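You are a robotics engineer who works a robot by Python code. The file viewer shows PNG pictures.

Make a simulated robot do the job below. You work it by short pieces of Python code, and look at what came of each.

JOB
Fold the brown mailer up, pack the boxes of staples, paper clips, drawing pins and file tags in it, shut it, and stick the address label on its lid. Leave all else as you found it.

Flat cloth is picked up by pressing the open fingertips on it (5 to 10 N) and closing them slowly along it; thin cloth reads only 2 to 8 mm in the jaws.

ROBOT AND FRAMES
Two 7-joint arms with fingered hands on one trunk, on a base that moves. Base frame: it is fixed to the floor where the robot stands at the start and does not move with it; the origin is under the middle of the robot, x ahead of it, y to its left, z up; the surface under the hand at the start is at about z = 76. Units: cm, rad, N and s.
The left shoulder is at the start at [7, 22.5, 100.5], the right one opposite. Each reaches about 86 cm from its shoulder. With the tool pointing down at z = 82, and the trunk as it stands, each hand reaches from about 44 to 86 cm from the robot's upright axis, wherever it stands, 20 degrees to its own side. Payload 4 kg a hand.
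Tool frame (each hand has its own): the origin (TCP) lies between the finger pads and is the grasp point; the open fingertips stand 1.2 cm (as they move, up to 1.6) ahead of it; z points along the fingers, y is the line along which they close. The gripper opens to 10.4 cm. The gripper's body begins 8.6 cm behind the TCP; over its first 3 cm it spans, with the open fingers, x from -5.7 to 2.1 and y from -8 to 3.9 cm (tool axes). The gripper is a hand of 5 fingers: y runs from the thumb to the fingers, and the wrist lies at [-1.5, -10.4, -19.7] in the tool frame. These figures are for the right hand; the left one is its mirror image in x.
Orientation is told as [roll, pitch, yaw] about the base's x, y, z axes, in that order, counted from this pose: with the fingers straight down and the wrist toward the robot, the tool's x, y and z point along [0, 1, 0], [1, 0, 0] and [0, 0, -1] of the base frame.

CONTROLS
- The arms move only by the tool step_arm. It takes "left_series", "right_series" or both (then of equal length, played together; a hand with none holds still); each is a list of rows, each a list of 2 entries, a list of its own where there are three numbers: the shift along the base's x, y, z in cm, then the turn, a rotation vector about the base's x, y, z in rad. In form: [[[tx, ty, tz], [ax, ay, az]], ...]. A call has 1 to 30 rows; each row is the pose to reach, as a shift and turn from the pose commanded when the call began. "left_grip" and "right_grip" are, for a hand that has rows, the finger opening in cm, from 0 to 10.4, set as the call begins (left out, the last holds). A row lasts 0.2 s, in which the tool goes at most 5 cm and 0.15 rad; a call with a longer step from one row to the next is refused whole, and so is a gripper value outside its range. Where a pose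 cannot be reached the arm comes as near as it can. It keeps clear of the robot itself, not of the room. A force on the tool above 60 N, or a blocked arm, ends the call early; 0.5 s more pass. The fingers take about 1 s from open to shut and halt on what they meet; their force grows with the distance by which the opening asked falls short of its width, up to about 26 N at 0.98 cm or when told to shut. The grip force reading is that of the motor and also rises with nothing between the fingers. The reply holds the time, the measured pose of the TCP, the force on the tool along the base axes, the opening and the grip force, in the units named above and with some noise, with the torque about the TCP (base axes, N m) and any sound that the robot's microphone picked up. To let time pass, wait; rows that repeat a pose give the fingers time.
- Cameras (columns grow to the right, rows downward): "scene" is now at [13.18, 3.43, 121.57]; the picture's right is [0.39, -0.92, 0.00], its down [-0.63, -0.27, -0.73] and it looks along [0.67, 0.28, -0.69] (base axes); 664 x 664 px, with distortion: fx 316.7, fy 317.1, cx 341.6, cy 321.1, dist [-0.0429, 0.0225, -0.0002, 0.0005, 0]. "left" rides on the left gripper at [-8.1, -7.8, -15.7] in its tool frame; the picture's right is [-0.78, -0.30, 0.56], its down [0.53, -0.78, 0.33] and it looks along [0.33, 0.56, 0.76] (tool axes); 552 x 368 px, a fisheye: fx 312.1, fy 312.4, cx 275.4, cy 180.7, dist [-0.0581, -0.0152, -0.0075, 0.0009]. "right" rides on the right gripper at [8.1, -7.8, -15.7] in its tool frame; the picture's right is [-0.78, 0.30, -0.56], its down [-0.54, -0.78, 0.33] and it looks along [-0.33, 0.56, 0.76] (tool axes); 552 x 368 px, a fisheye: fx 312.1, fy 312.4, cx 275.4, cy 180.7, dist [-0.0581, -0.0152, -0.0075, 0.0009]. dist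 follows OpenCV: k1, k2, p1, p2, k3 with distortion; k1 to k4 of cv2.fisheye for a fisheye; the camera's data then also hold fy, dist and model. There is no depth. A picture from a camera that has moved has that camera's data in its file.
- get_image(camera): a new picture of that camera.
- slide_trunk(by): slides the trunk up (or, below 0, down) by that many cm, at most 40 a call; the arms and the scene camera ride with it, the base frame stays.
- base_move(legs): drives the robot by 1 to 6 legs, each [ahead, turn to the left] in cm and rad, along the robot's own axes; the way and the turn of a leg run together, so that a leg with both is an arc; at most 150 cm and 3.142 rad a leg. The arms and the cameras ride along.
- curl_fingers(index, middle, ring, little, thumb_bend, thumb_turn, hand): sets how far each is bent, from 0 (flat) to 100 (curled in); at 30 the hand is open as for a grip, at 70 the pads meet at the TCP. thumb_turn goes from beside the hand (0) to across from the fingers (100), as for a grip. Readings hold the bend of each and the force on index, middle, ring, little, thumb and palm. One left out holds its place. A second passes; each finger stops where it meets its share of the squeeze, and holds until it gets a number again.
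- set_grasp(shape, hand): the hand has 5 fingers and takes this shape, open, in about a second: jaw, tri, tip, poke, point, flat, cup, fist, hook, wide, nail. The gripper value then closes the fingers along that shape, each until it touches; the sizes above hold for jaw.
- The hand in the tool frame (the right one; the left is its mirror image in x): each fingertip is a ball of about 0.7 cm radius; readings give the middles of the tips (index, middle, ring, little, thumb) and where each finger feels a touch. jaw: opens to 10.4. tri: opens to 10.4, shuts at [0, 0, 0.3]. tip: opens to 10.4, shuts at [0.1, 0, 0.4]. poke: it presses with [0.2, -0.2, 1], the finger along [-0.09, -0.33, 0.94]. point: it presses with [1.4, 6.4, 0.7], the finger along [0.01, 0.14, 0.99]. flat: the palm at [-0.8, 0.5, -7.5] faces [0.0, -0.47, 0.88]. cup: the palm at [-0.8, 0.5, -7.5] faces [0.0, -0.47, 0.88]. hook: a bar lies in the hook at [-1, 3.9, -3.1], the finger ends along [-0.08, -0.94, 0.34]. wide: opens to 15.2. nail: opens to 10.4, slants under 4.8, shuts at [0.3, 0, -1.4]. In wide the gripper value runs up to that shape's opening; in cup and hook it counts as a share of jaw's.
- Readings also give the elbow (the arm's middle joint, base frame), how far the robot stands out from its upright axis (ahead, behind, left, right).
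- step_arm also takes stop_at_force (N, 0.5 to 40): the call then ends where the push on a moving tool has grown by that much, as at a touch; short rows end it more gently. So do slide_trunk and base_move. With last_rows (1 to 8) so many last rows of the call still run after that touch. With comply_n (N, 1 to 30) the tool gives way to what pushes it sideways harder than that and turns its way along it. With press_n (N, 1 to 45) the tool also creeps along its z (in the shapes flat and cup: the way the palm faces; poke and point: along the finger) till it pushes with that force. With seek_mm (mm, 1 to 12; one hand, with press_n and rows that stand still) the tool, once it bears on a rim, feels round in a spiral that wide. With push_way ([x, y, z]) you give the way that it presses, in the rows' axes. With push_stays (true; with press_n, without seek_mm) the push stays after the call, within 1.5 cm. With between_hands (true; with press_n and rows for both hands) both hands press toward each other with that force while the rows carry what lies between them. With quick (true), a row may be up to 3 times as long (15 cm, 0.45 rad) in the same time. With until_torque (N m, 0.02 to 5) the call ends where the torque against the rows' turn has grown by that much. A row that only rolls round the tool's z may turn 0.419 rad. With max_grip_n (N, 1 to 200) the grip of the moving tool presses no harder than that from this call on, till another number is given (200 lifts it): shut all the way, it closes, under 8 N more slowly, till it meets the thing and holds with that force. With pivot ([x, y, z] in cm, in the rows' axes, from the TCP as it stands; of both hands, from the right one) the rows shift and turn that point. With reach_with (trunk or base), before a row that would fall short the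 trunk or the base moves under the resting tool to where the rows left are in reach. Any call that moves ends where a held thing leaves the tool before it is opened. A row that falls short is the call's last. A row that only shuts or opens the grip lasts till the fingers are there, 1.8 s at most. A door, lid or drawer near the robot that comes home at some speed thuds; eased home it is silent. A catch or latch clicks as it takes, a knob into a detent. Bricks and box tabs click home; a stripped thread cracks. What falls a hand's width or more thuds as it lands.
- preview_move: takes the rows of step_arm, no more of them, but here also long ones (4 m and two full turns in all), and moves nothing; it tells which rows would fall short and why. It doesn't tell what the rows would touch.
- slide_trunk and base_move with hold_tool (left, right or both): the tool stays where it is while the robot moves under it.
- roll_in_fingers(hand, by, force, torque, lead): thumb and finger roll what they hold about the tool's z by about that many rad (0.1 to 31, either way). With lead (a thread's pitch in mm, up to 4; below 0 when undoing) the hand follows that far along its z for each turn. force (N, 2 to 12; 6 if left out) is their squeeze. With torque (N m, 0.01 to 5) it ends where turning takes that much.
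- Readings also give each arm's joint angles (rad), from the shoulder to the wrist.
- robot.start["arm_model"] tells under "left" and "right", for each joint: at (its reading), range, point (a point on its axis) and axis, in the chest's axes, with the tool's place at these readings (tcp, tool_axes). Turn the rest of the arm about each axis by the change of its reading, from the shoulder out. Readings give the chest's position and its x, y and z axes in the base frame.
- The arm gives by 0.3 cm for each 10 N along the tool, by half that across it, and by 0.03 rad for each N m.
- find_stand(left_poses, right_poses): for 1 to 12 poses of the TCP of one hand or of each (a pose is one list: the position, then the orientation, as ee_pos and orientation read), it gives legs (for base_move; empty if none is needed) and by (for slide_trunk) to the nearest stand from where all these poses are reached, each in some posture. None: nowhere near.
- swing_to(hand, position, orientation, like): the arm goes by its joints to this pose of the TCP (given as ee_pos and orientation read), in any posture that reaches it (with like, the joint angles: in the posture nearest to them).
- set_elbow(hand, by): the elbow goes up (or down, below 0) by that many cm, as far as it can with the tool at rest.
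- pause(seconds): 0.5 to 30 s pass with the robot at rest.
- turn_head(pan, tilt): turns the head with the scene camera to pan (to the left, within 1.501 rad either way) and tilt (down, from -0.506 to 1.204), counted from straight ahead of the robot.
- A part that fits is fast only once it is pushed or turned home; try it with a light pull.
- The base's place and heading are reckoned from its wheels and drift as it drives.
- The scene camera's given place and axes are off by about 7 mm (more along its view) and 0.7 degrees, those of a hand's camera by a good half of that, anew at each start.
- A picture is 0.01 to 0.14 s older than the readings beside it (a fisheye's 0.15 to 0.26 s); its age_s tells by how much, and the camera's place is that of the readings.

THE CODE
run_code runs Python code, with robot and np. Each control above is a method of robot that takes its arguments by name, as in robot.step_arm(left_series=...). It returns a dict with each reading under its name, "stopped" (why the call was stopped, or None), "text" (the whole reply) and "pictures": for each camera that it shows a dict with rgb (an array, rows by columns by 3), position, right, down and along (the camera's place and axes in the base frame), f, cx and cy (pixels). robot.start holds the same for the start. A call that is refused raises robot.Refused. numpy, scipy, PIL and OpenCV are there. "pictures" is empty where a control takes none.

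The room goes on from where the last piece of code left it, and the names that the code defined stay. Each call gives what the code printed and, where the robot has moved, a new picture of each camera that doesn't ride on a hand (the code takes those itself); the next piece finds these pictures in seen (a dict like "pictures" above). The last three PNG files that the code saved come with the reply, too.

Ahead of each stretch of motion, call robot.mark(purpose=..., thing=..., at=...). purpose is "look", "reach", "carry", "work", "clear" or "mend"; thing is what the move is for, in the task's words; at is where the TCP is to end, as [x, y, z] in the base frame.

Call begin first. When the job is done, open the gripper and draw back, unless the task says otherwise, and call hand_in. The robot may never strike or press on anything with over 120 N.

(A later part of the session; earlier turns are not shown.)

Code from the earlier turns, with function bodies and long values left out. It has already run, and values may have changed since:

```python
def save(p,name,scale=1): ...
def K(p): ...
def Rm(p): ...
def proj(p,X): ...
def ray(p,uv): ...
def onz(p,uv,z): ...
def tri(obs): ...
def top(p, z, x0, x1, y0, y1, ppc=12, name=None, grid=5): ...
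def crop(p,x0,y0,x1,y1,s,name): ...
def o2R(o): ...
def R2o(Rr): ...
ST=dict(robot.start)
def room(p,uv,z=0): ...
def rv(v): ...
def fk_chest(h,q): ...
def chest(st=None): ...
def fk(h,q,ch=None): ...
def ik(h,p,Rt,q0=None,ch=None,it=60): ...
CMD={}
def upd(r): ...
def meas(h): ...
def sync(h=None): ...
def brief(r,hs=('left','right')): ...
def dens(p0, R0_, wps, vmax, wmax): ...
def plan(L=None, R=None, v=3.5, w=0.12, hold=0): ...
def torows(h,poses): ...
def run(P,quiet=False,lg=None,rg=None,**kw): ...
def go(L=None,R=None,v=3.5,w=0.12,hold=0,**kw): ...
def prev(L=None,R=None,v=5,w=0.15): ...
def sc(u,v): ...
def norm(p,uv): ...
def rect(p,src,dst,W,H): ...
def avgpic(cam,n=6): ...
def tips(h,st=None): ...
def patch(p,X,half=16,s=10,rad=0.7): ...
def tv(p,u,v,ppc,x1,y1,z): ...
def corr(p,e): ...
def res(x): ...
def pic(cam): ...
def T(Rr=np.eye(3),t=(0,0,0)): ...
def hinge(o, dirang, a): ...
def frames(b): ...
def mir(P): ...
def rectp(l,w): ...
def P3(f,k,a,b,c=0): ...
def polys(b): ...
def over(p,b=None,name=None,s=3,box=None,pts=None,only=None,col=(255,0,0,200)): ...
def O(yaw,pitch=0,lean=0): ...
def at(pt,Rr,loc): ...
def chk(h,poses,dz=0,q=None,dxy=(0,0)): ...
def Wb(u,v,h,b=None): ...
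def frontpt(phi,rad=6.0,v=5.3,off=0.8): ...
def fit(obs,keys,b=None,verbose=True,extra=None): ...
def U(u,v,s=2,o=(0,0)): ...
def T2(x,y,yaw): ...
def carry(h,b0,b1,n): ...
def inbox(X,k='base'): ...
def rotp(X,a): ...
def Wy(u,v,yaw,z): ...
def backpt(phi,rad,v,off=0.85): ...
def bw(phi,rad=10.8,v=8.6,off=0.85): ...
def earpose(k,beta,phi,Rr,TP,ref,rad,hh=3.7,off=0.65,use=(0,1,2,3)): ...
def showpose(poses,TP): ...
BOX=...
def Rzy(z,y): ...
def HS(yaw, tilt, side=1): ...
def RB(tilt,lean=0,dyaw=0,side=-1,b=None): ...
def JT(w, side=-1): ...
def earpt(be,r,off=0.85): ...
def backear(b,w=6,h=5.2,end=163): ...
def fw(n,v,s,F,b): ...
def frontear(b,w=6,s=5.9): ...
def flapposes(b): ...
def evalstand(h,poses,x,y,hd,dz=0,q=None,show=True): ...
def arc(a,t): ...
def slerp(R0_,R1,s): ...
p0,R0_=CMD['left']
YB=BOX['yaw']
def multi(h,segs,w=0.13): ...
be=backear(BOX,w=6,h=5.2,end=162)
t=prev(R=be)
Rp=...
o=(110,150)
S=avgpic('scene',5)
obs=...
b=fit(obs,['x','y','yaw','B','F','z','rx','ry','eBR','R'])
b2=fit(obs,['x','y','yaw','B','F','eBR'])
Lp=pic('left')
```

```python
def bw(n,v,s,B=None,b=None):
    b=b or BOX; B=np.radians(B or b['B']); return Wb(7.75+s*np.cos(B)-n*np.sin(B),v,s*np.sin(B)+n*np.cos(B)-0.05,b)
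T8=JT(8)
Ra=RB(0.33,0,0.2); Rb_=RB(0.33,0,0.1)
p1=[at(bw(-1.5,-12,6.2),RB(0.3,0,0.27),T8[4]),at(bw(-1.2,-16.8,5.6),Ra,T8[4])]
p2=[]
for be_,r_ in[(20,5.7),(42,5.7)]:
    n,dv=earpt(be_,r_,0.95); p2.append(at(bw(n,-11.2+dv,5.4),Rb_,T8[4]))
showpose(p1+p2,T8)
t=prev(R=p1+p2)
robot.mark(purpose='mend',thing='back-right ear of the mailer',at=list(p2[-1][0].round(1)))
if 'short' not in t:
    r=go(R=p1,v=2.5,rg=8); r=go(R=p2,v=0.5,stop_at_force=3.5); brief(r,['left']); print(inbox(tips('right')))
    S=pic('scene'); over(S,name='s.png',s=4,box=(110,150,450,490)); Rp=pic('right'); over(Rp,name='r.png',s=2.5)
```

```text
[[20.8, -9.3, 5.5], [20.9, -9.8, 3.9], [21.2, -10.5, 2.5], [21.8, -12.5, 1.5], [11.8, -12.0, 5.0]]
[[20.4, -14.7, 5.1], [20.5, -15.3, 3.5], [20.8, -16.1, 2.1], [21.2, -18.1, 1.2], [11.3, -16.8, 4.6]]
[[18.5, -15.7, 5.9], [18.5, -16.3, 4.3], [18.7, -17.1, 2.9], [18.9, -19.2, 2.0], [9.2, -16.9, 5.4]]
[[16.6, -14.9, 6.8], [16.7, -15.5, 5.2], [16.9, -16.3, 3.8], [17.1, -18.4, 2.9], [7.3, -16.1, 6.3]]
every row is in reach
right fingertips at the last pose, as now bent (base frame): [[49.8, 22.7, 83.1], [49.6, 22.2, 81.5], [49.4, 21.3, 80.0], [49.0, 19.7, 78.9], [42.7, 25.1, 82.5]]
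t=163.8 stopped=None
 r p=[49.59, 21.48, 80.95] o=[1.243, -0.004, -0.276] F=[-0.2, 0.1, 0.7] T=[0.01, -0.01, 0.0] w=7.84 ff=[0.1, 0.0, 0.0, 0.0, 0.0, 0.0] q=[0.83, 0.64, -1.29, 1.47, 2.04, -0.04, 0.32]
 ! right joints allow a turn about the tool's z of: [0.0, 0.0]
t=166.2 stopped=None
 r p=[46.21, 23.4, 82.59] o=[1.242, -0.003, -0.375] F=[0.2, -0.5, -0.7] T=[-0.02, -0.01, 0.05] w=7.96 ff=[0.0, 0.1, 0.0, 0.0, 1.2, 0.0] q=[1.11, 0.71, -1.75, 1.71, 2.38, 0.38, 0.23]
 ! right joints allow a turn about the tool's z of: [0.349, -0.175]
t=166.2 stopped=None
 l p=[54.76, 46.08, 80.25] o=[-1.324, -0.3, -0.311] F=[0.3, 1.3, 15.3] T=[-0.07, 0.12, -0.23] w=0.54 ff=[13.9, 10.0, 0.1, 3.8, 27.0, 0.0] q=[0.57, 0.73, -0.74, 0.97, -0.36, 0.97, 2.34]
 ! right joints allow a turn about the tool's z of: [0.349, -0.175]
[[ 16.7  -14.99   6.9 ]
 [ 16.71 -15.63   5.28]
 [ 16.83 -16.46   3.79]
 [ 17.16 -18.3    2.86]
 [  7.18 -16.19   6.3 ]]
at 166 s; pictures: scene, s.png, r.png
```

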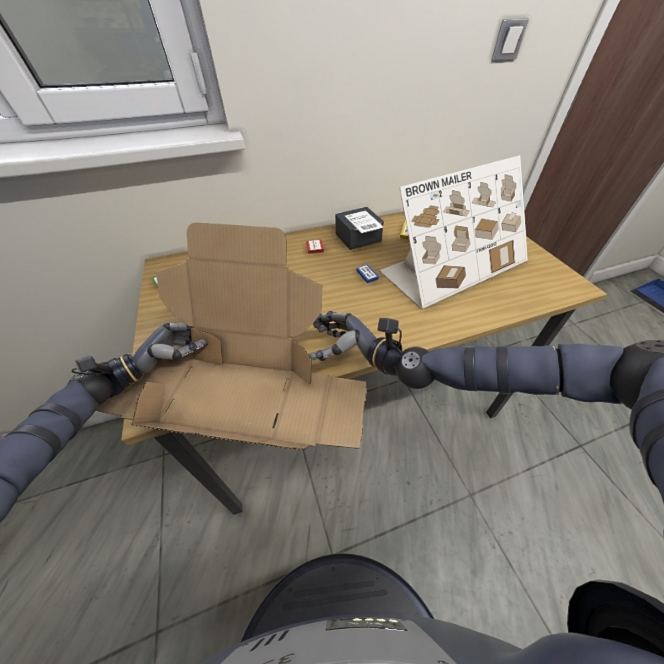

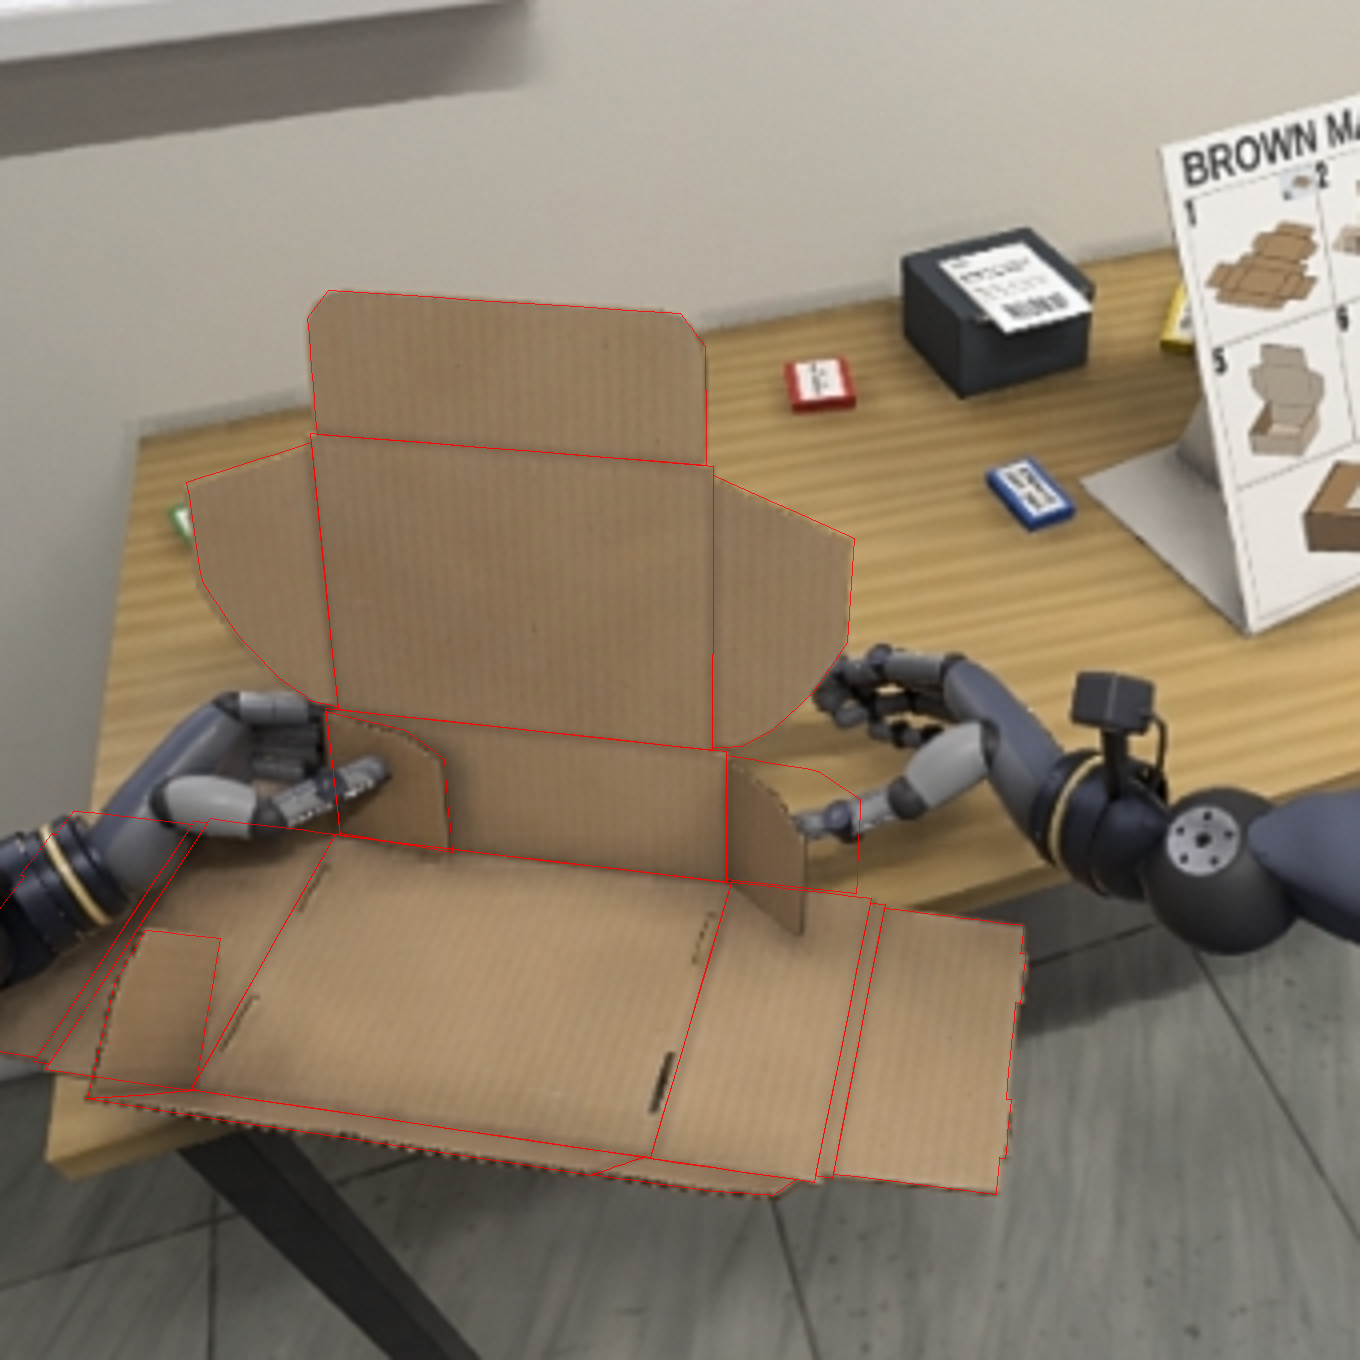

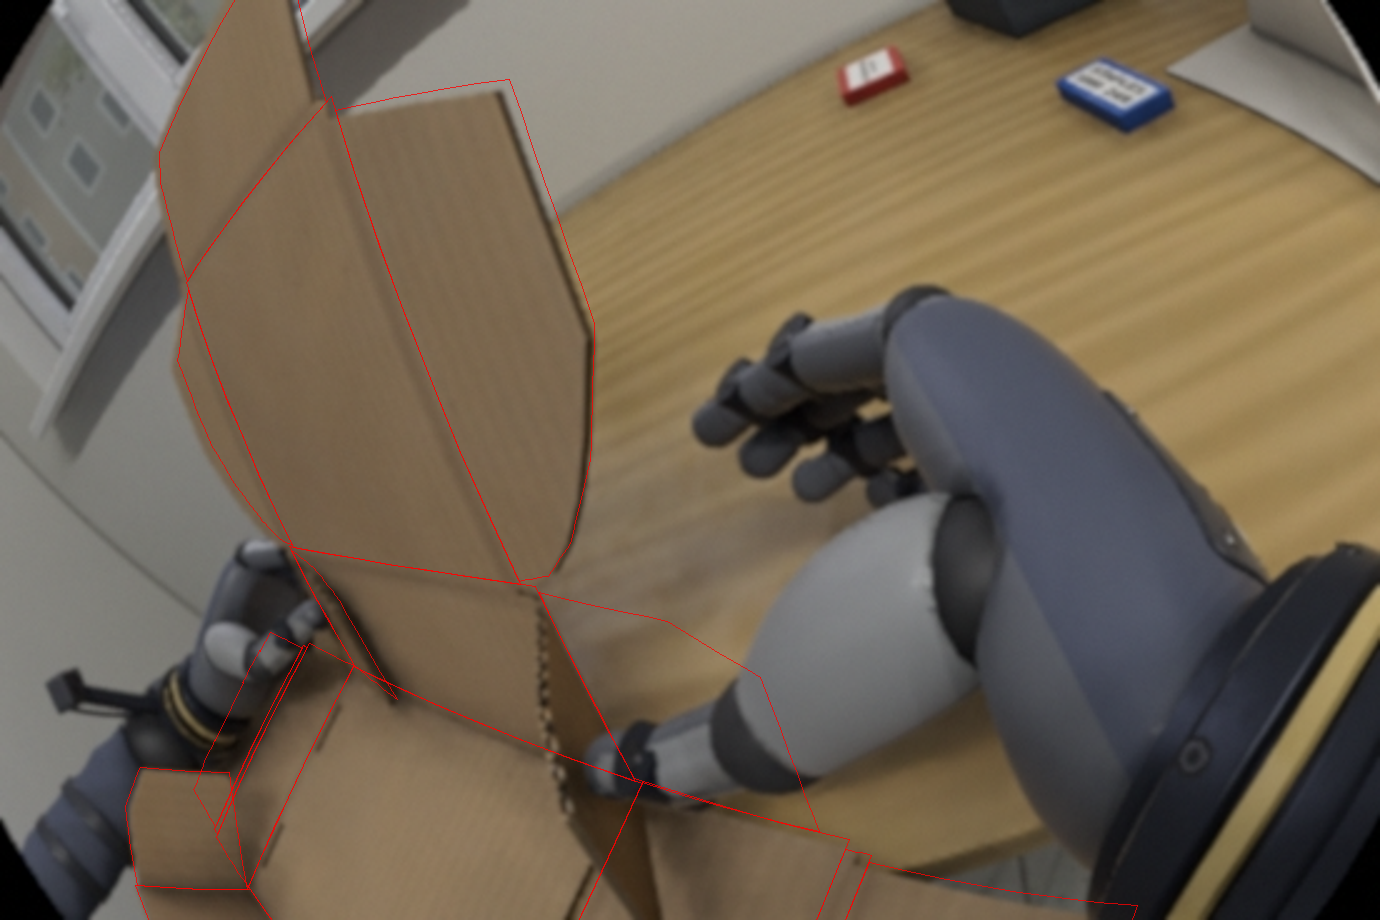

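```python
p3=[]
for be_,r_,s_,dy in[(65,5.5,5.0,0.1),(90,5.2,4.6,0.1),(115,4.9,4.5,0.08),(140,4.7,4.7,0.05),(160,4.6,5.0,0.02)]:
    n,dv=earpt(be_,r_,0.9); p3.append(at(bw(n,-11.2+dv,s_),RB(0.28,0,dy),T8[4]))
showpose(p3,T8)
t=prev(R=p3)
robot.mark(purpose='work',thing='back-right ear of the mailer',at=list(p3[-1][0].round(1)))
if 'short' not in t:
    r=go(R=p3,v=1.2); brief(r,['left']); print(inbox(tips('right')))
    BOX['eBR']=160
    S=pic('scene'); over(S,name='s.png',s=4,box=(110,150,450,490)); Rp=pic('right'); over(Rp,name='r.png',s=2.5); Lp=pic('left'); over(Lp,name='l.png',s=2.5)
```

```text
[[15.1, -13.2, 7.1], [15.2, -13.7, 5.5], [15.3, -14.4, 4.1], [15.5, -16.5, 3.0], [5.8, -14.3, 6.6]]
[[14.4, -11.0, 7.0], [14.4, -11.5, 5.4], [14.6, -12.2, 4.0], [14.8, -14.2, 2.9], [5.1, -12.1, 6.5]]
[[14.7, -9.0, 6.8], [14.8, -9.5, 5.1], [14.9, -10.2, 3.7], [15.1, -12.3, 2.7], [5.4, -9.9, 6.2]]
[[15.8, -7.5, 6.5], [15.8, -8.0, 4.8], [16.0, -8.8, 3.4], [16.1, -10.8, 2.4], [6.5, -8.2, 5.9]]
[[17.1, -6.8, 6.2], [17.1, -7.3, 4.5], [17.2, -8.0, 3.1], [17.3, -10.1, 2.1], [7.8, -7.2, 5.6]]
every row is in reach
right fingertips at the last pose, as now bent (base frame): [[54.9, 29.3, 82.4], [54.7, 28.9, 80.8], [54.3, 28.1, 79.3], [53.6, 26.4, 78.2], [46.2, 33.3, 81.9]]
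t=168.7 stopped=None
 r p=[50.51, 30.81, 81.98] o=[1.299, -0.003, -0.451] F=[-0.9, -0.8, -0.9] T=[0.09, -0.05, 0.0] w=8.15 ff=[0.0, 0.0, 0.0, 0.0, 0.8, 1.0] q=[1.08, 0.45, -1.73, 1.55, 2.49, 0.54, 0.18]
 ! right joints allow a turn about the tool's z of: [0.175, -2.094]
t=168.7 stopped=None
 l p=[54.74, 46.24, 80.12] o=[-1.321, -0.302, -0.306] F=[0.8, 0.4, 13.6] T=[-0.12, 0.1, -0.09] w=0.55 ff=[15.6, 9.9, 0.0, 4.8, 25.1, 0.1] q=[0.57, 0.73, -0.74, 0.97, -0.35, 0.96, 2.34]
 ! right joints allow a turn about the tool's z of: [0.175, -2.094]
[[17.2  -6.81  6.32]
 [17.16 -7.37  4.67]
 [17.21 -8.12  3.14]
 [17.4  -9.91  2.1 ]
 [ 7.71 -7.37  5.67]]
at 169 s; pictures: scene, s.png, r.png, l.png
```

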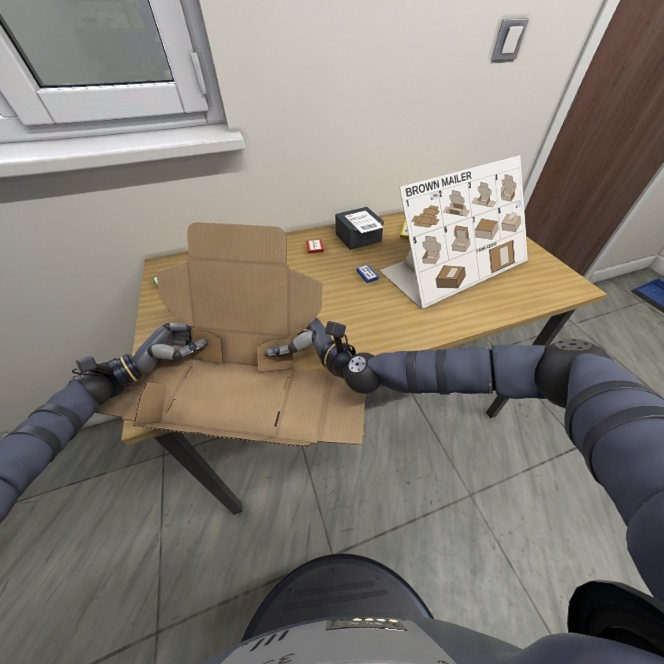

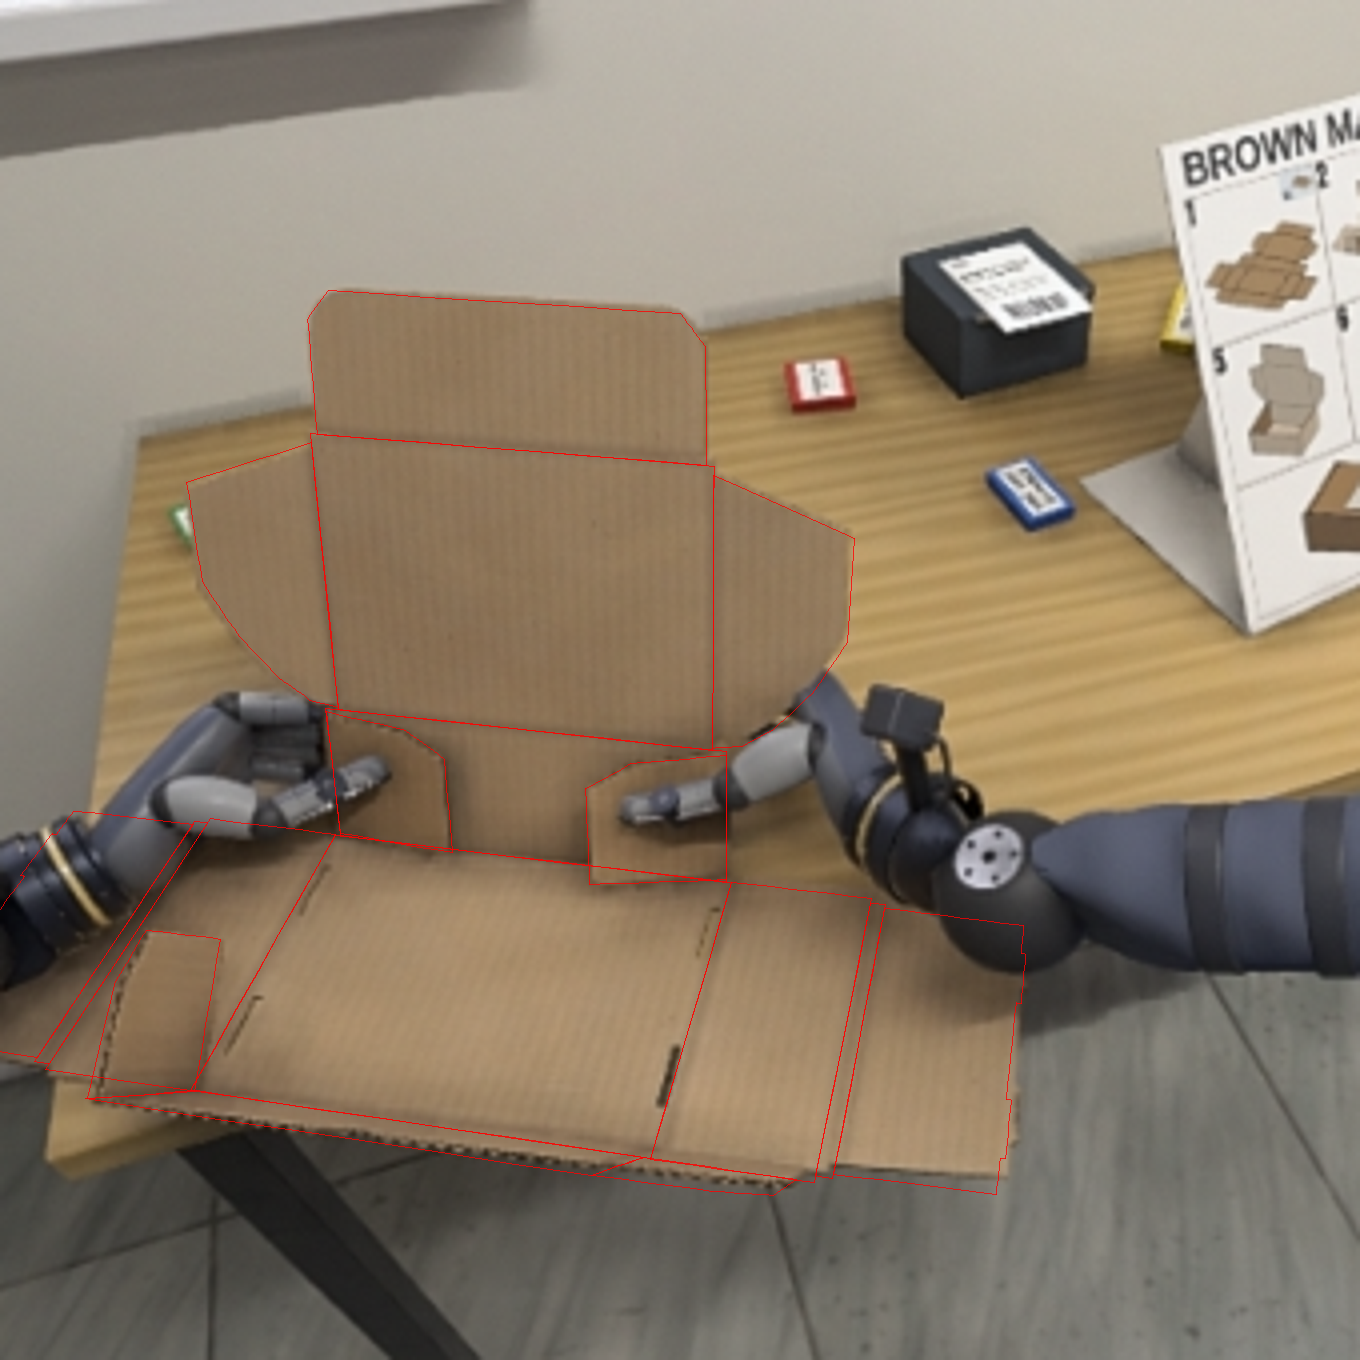

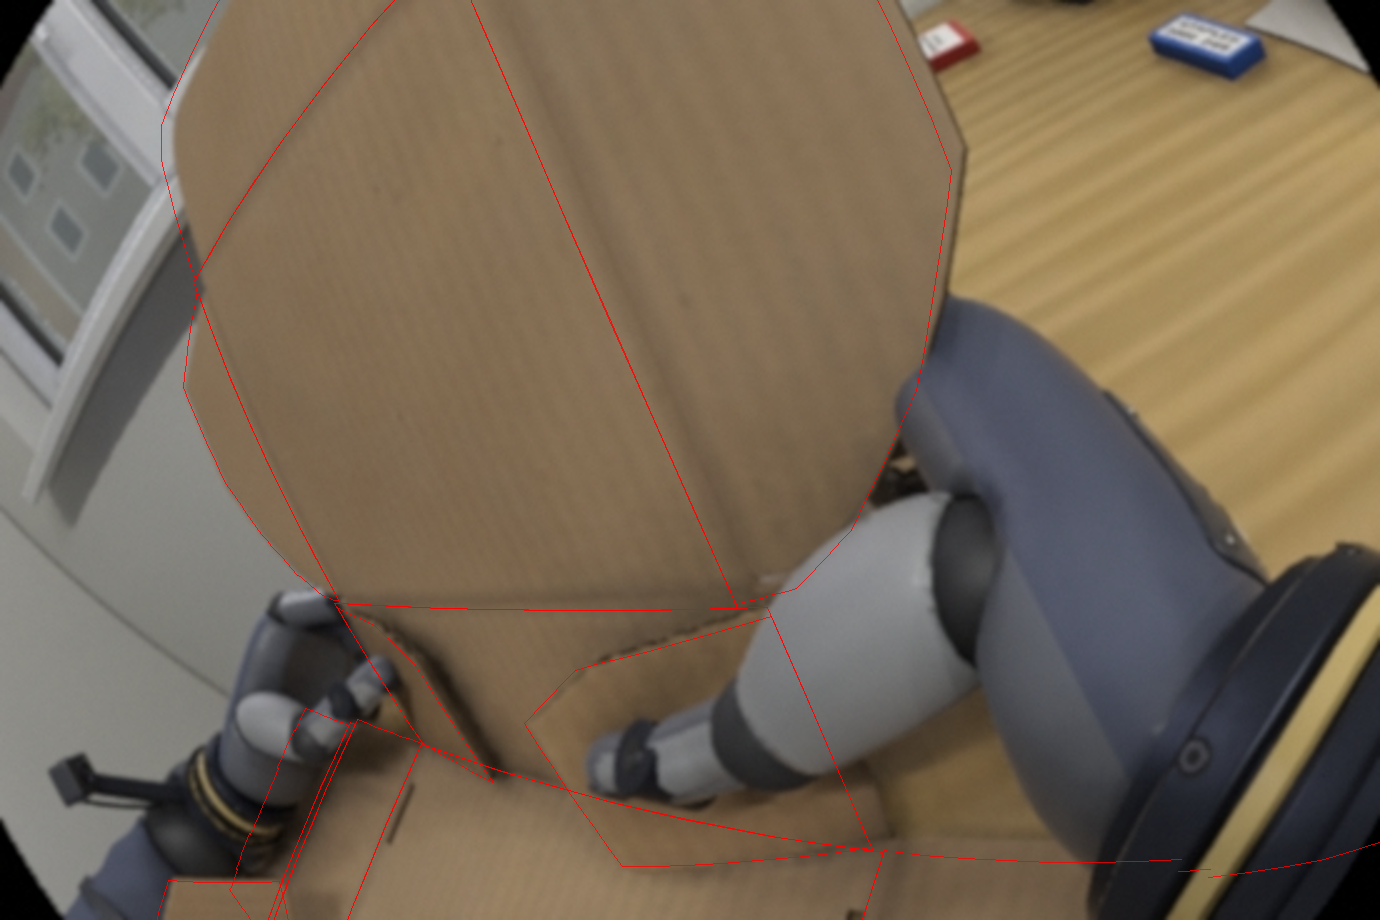

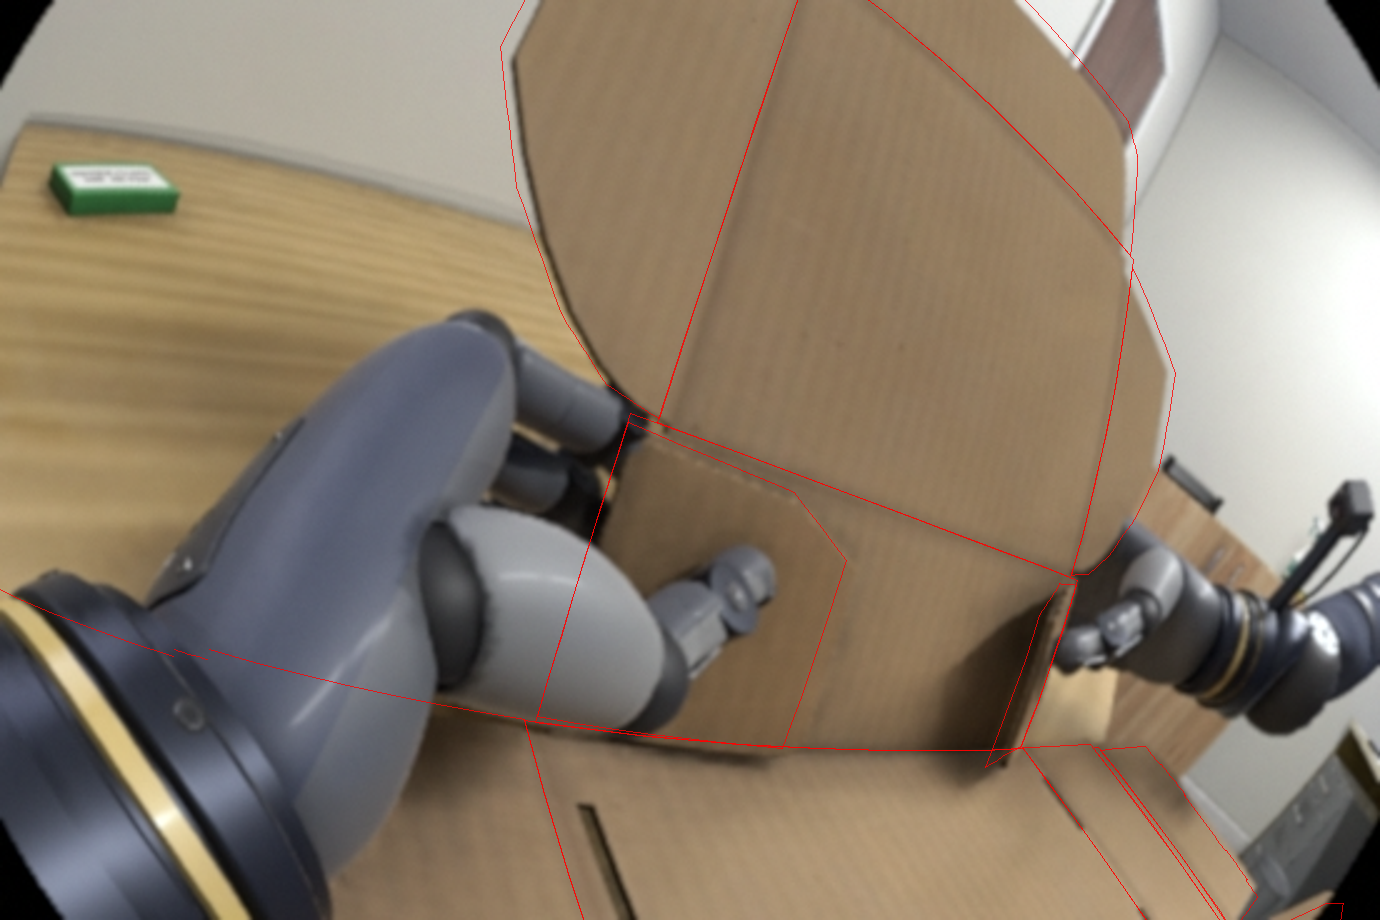

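```python
B3=dict(BOX); B3.update(x=46.8,y=39.5,yaw=-0.2,B=86,eBR=89)
pw=[at(bw(3.8,-11,4.8),RB(0.28,0,0.08),T8[4]),at(bw(3.8,-19.5,6.5),RB(0.3,0,0.15),T8[4])]
Rf=RB(0.26,np.radians(29),b=B3)
stage=at(fw(-1.5,-25,8.5,61,B3),Rf,JT(4.6)[0])
sync('left'); pL,RL=CMD['left']
pL1=Wb(7.9,7.9,5.15,B3); RL1=RB(0.26,0.33,0.12,side=1,b=B3)
t=prev(R=pw+[stage]); t+=prev(L=[(pL+[0,0,1.2],RL),(pL1,RL1)])
if 'short' not in t:
    robot.mark(purpose='clear',thing='back-right ear of the mailer',at=list(pw[-1][0].round(1)))
    r=go(R=pw,v=2.6)
    robot.mark(purpose='mend',thing='mailer (slide it back onto the table)',at=list(pL1.round(1)))
    PL=multi('left',[([(pL+[0,0,1.2],RL)],0.6),([(pL1,RL1)],0.55)],w=0.05)['left']
    PR=plan(None,[stage],2.2,0.1)['right']; n=max(len(PL),len(PR)); PL+=[PL[-1]]*(n-len(PL)); PR+=[PR[-1]]*(n-len(PR))
    r=run({'left':PL,'right':PR},rg=4.6)
    S=pic('scene'); over(S,B3,name='s.png',s=4,box=(110,150,450,490)); Rp=pic('right'); over(Rp,B3,name='r.png',s=2.5)
```

```text
every row is in reach
right fingertips at the last pose, as now bent (base frame): [[30.4, 17.3, 83.8], [31.1, 16.7, 82.4], [31.6, 15.7, 81.0], [31.9, 13.8, 80.1], [22.4, 18.6, 78.7]]
every row is in reach
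left fingertips at the last pose, as now bent (base frame): [[57.3, 45.1, 81.4], [56.4, 45.5, 79.4], [56.7, 46.4, 78.0], [57.8, 47.7, 77.1], [55.5, 45.4, 81.6]]
t=170.3 stopped=None
 r p=[44.62, 20.68, 83.77] o=[1.27, -0.006, -0.322] F=[-0.1, 0.2, -0.1] T=[0.01, 0.03, 0.0] w=8.16 ff=[0.1, 0.0, 0.0, 0.0, 0.0, 0.1] q=[1.0, 0.82, -1.58, 1.74, 2.21, 0.22, 0.32]
 ! right joints allow a turn about the tool's z of: [3.142, 0.0]
t=173.2 stopped=None
 l p=[56.12, 45.55, 80.58] o=[-1.306, -0.318, -0.077] F=[0.9, 0.9, 0.7] T=[-0.24, 0.1, -0.06] w=0.51 ff=[17.3, 12.4, 0.0, 0.1, 26.3, 0.1] q=[0.41, 0.76, -0.62, 1.23, -0.29, 0.61, 2.26]
 r p=[26.39, 17.63, 81.07] o=[1.31, -0.508, -0.201] F=[0.7, -1.0, 0.9] T=[-0.01, -0.01, 0.0] w=4.52 ff=[0.0, 0.0, 0.0, 0.0, 0.0, 0.0] q=[0.53, 1.11, -1.5, 1.91, 0.94, 0.73, 0.85]
 ! left joints allow a turn about the tool's z of: [0.873, -0.698]
 ! right joints allow a turn about the tool's z of: [0.698, -5.061]
at 173 s; pictures: scene, s.png, r.png
```

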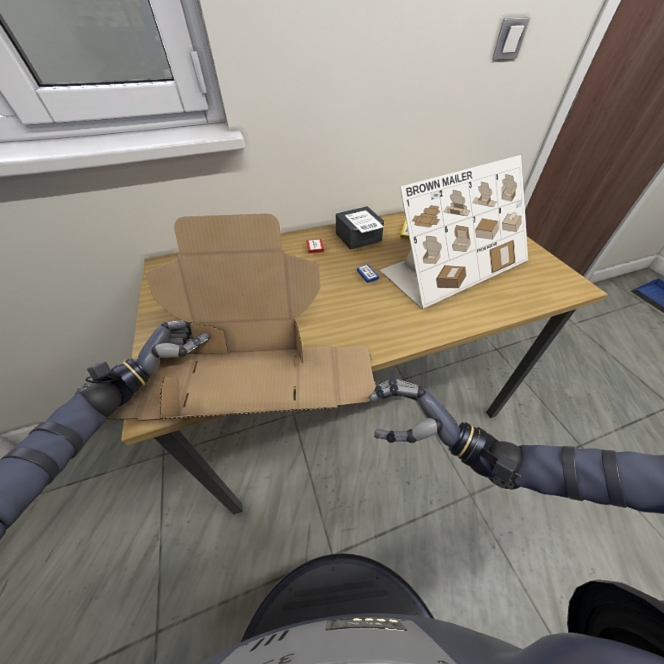

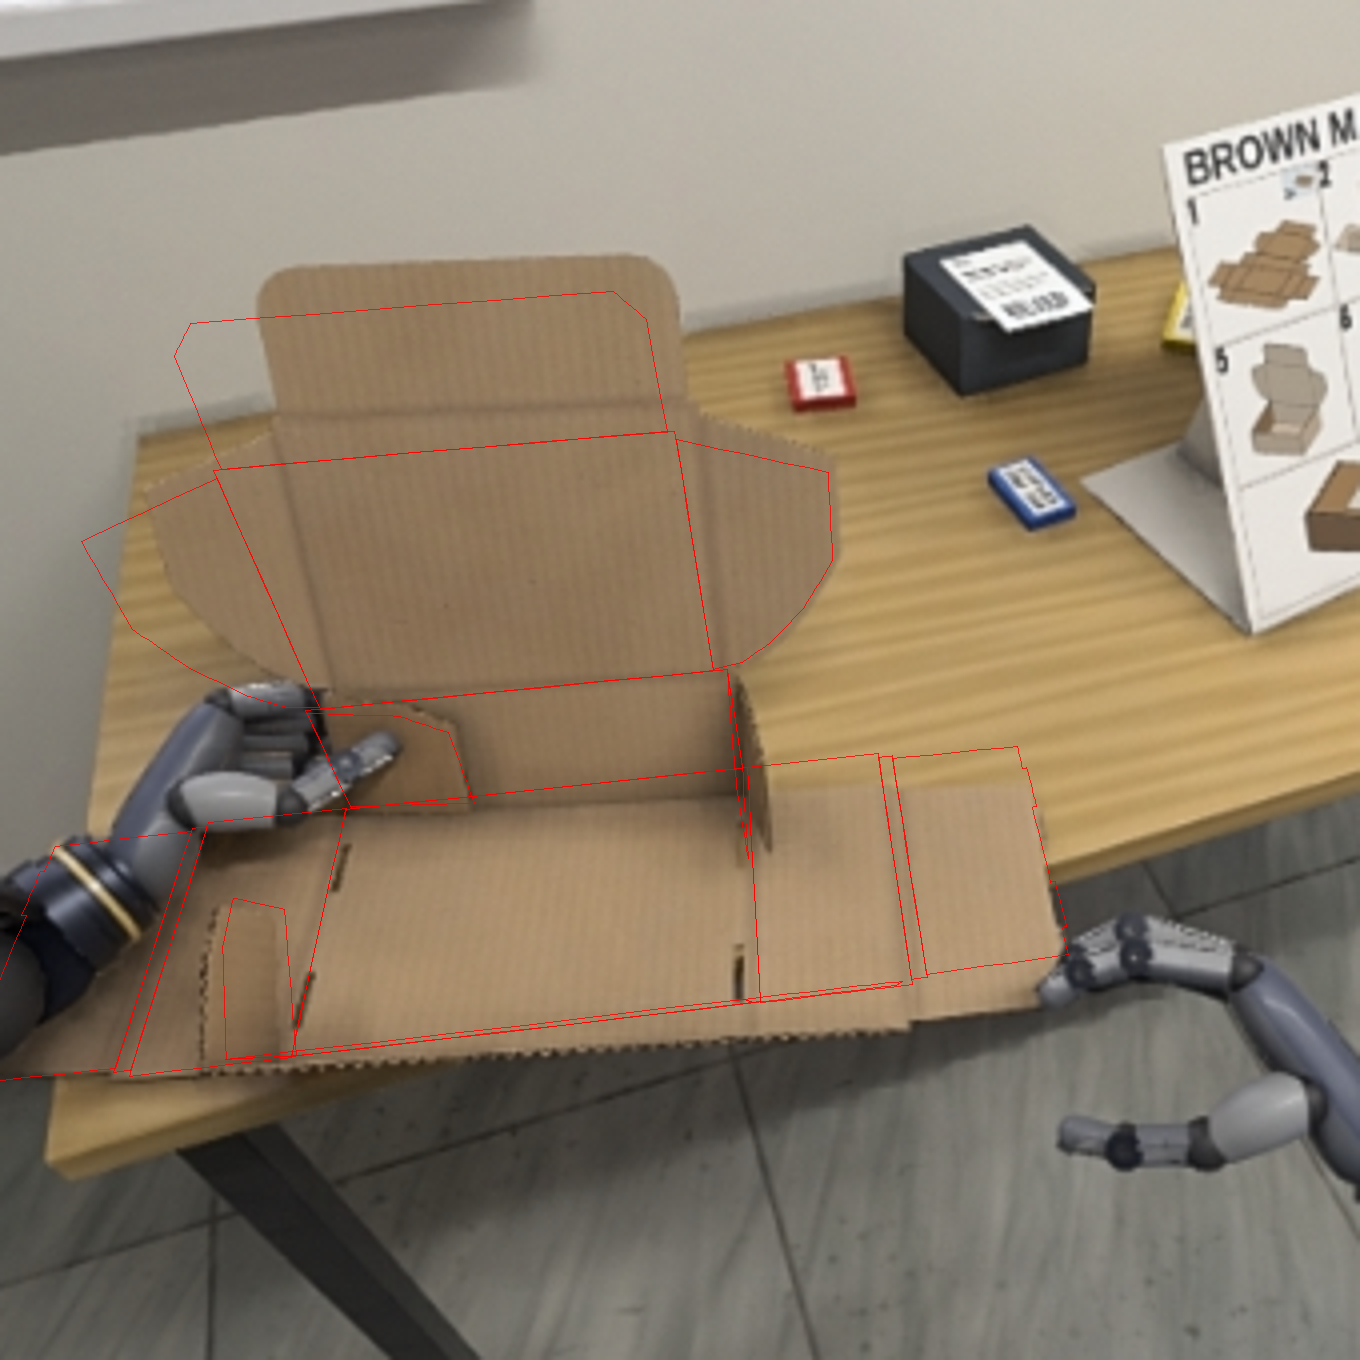

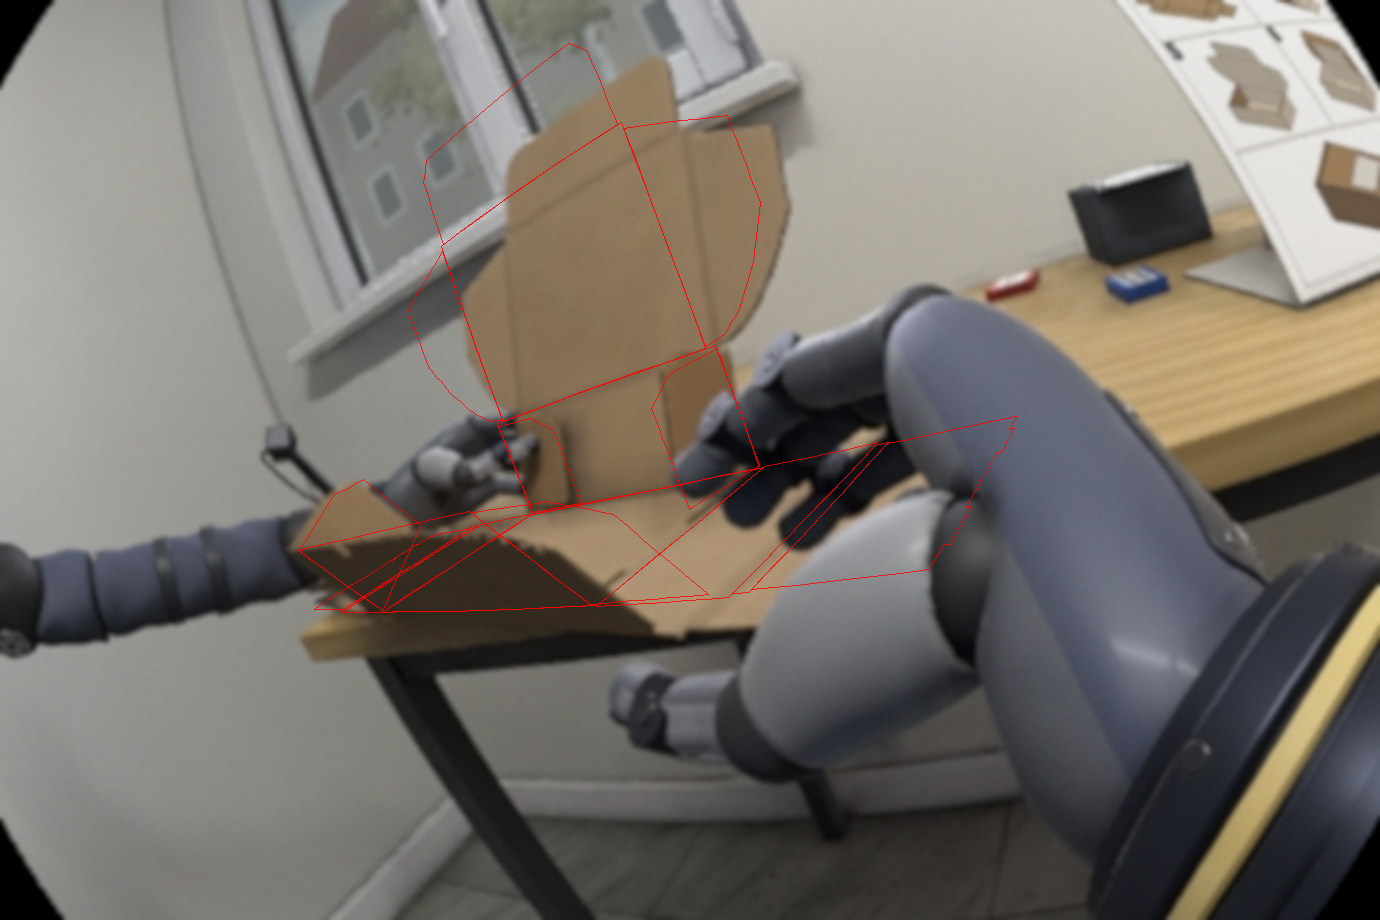

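```python
o=(110,150)
obs=[(S,'sLB',U(341,868,4,o)),(S,'sLF',U(305,1000,4,o)),(S,'sRF',U(739,972,4,o)),(S,'irb',U(1030,784,4,o)),(S,'ll',U(275,416,4,o)),(S,'lr',U(692,401,4,o)),(S,'Ftl',U(200,1074,4,o)),(S,'hl',U(332,692,4,o)),(S,('eBR',7.2,0.3),U(770,852,4,o)),(S,('R',7.7,-7.8),U(908,1029,4,o))]
R2=lambda u,v:U(u,v,2.5)
obs+=[(Rp,'lr',R2(680,123)),(Rp,('dR',7.0,11.9),R2(773,126)),(Rp,('R',7.7,-7.8),R2(680,636))]
b=fit(obs,['x','y','yaw','B','F','z','rx','ry','eBR'],B3)
b2=fit(obs,['x','y','yaw','B','F','eBR'],B3); BOX.update(b2)
print(inbox(tips('left')),inbox(meas('left')[0]),ST['left_touch'],ST['left_bend'])
over(S,b,name='s.png',s=4,box=(110,150,450,490)); over(Rp,b,name='r.png',s=2.5); Lp=pic('left'); over(Lp,b,name='l.png',s=2.5)
```

```text
{'x': 45.457, 'y': 39.962, 'yaw': -0.256, 'B': 68.421, 'F': 62.339, 'z': 76.439, 'rx': 0.01, 'ry': -0.015, 'eBR': 77.644} res [0.2 0.3 0.6 0.  1.2 0.9 0.2 0.6 0.4 0.6 2.2 0.6 0.3]
{'x': 45.659, 'y': 39.929, 'yaw': -0.263, 'B': 69.507, 'F': 60.449, 'eBR': 77.436} res [0.9 0.3 0.2 0.1 1.5 0.4 0.3 1.4 0.7 1.  3.7 0.6 1.5]
[[ 9.9   7.92  5.3 ]
 [ 9.18  8.19  3.21]
 [ 8.97  9.09  1.79]
 [ 9.5  10.77  0.81]
 [ 8.01  7.89  5.27]] [[8.64 8.15 4.38]] [[-0.75, 1.16, 0.19], [0.93, -0.36, 0.3], None, None, [-0.7, -0.28, 0.7]] [66.0, 71.0, 73.0, 72.0, 68.0, 97.0]
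at 173 s; pictures: s.png, r.png, l.png
```

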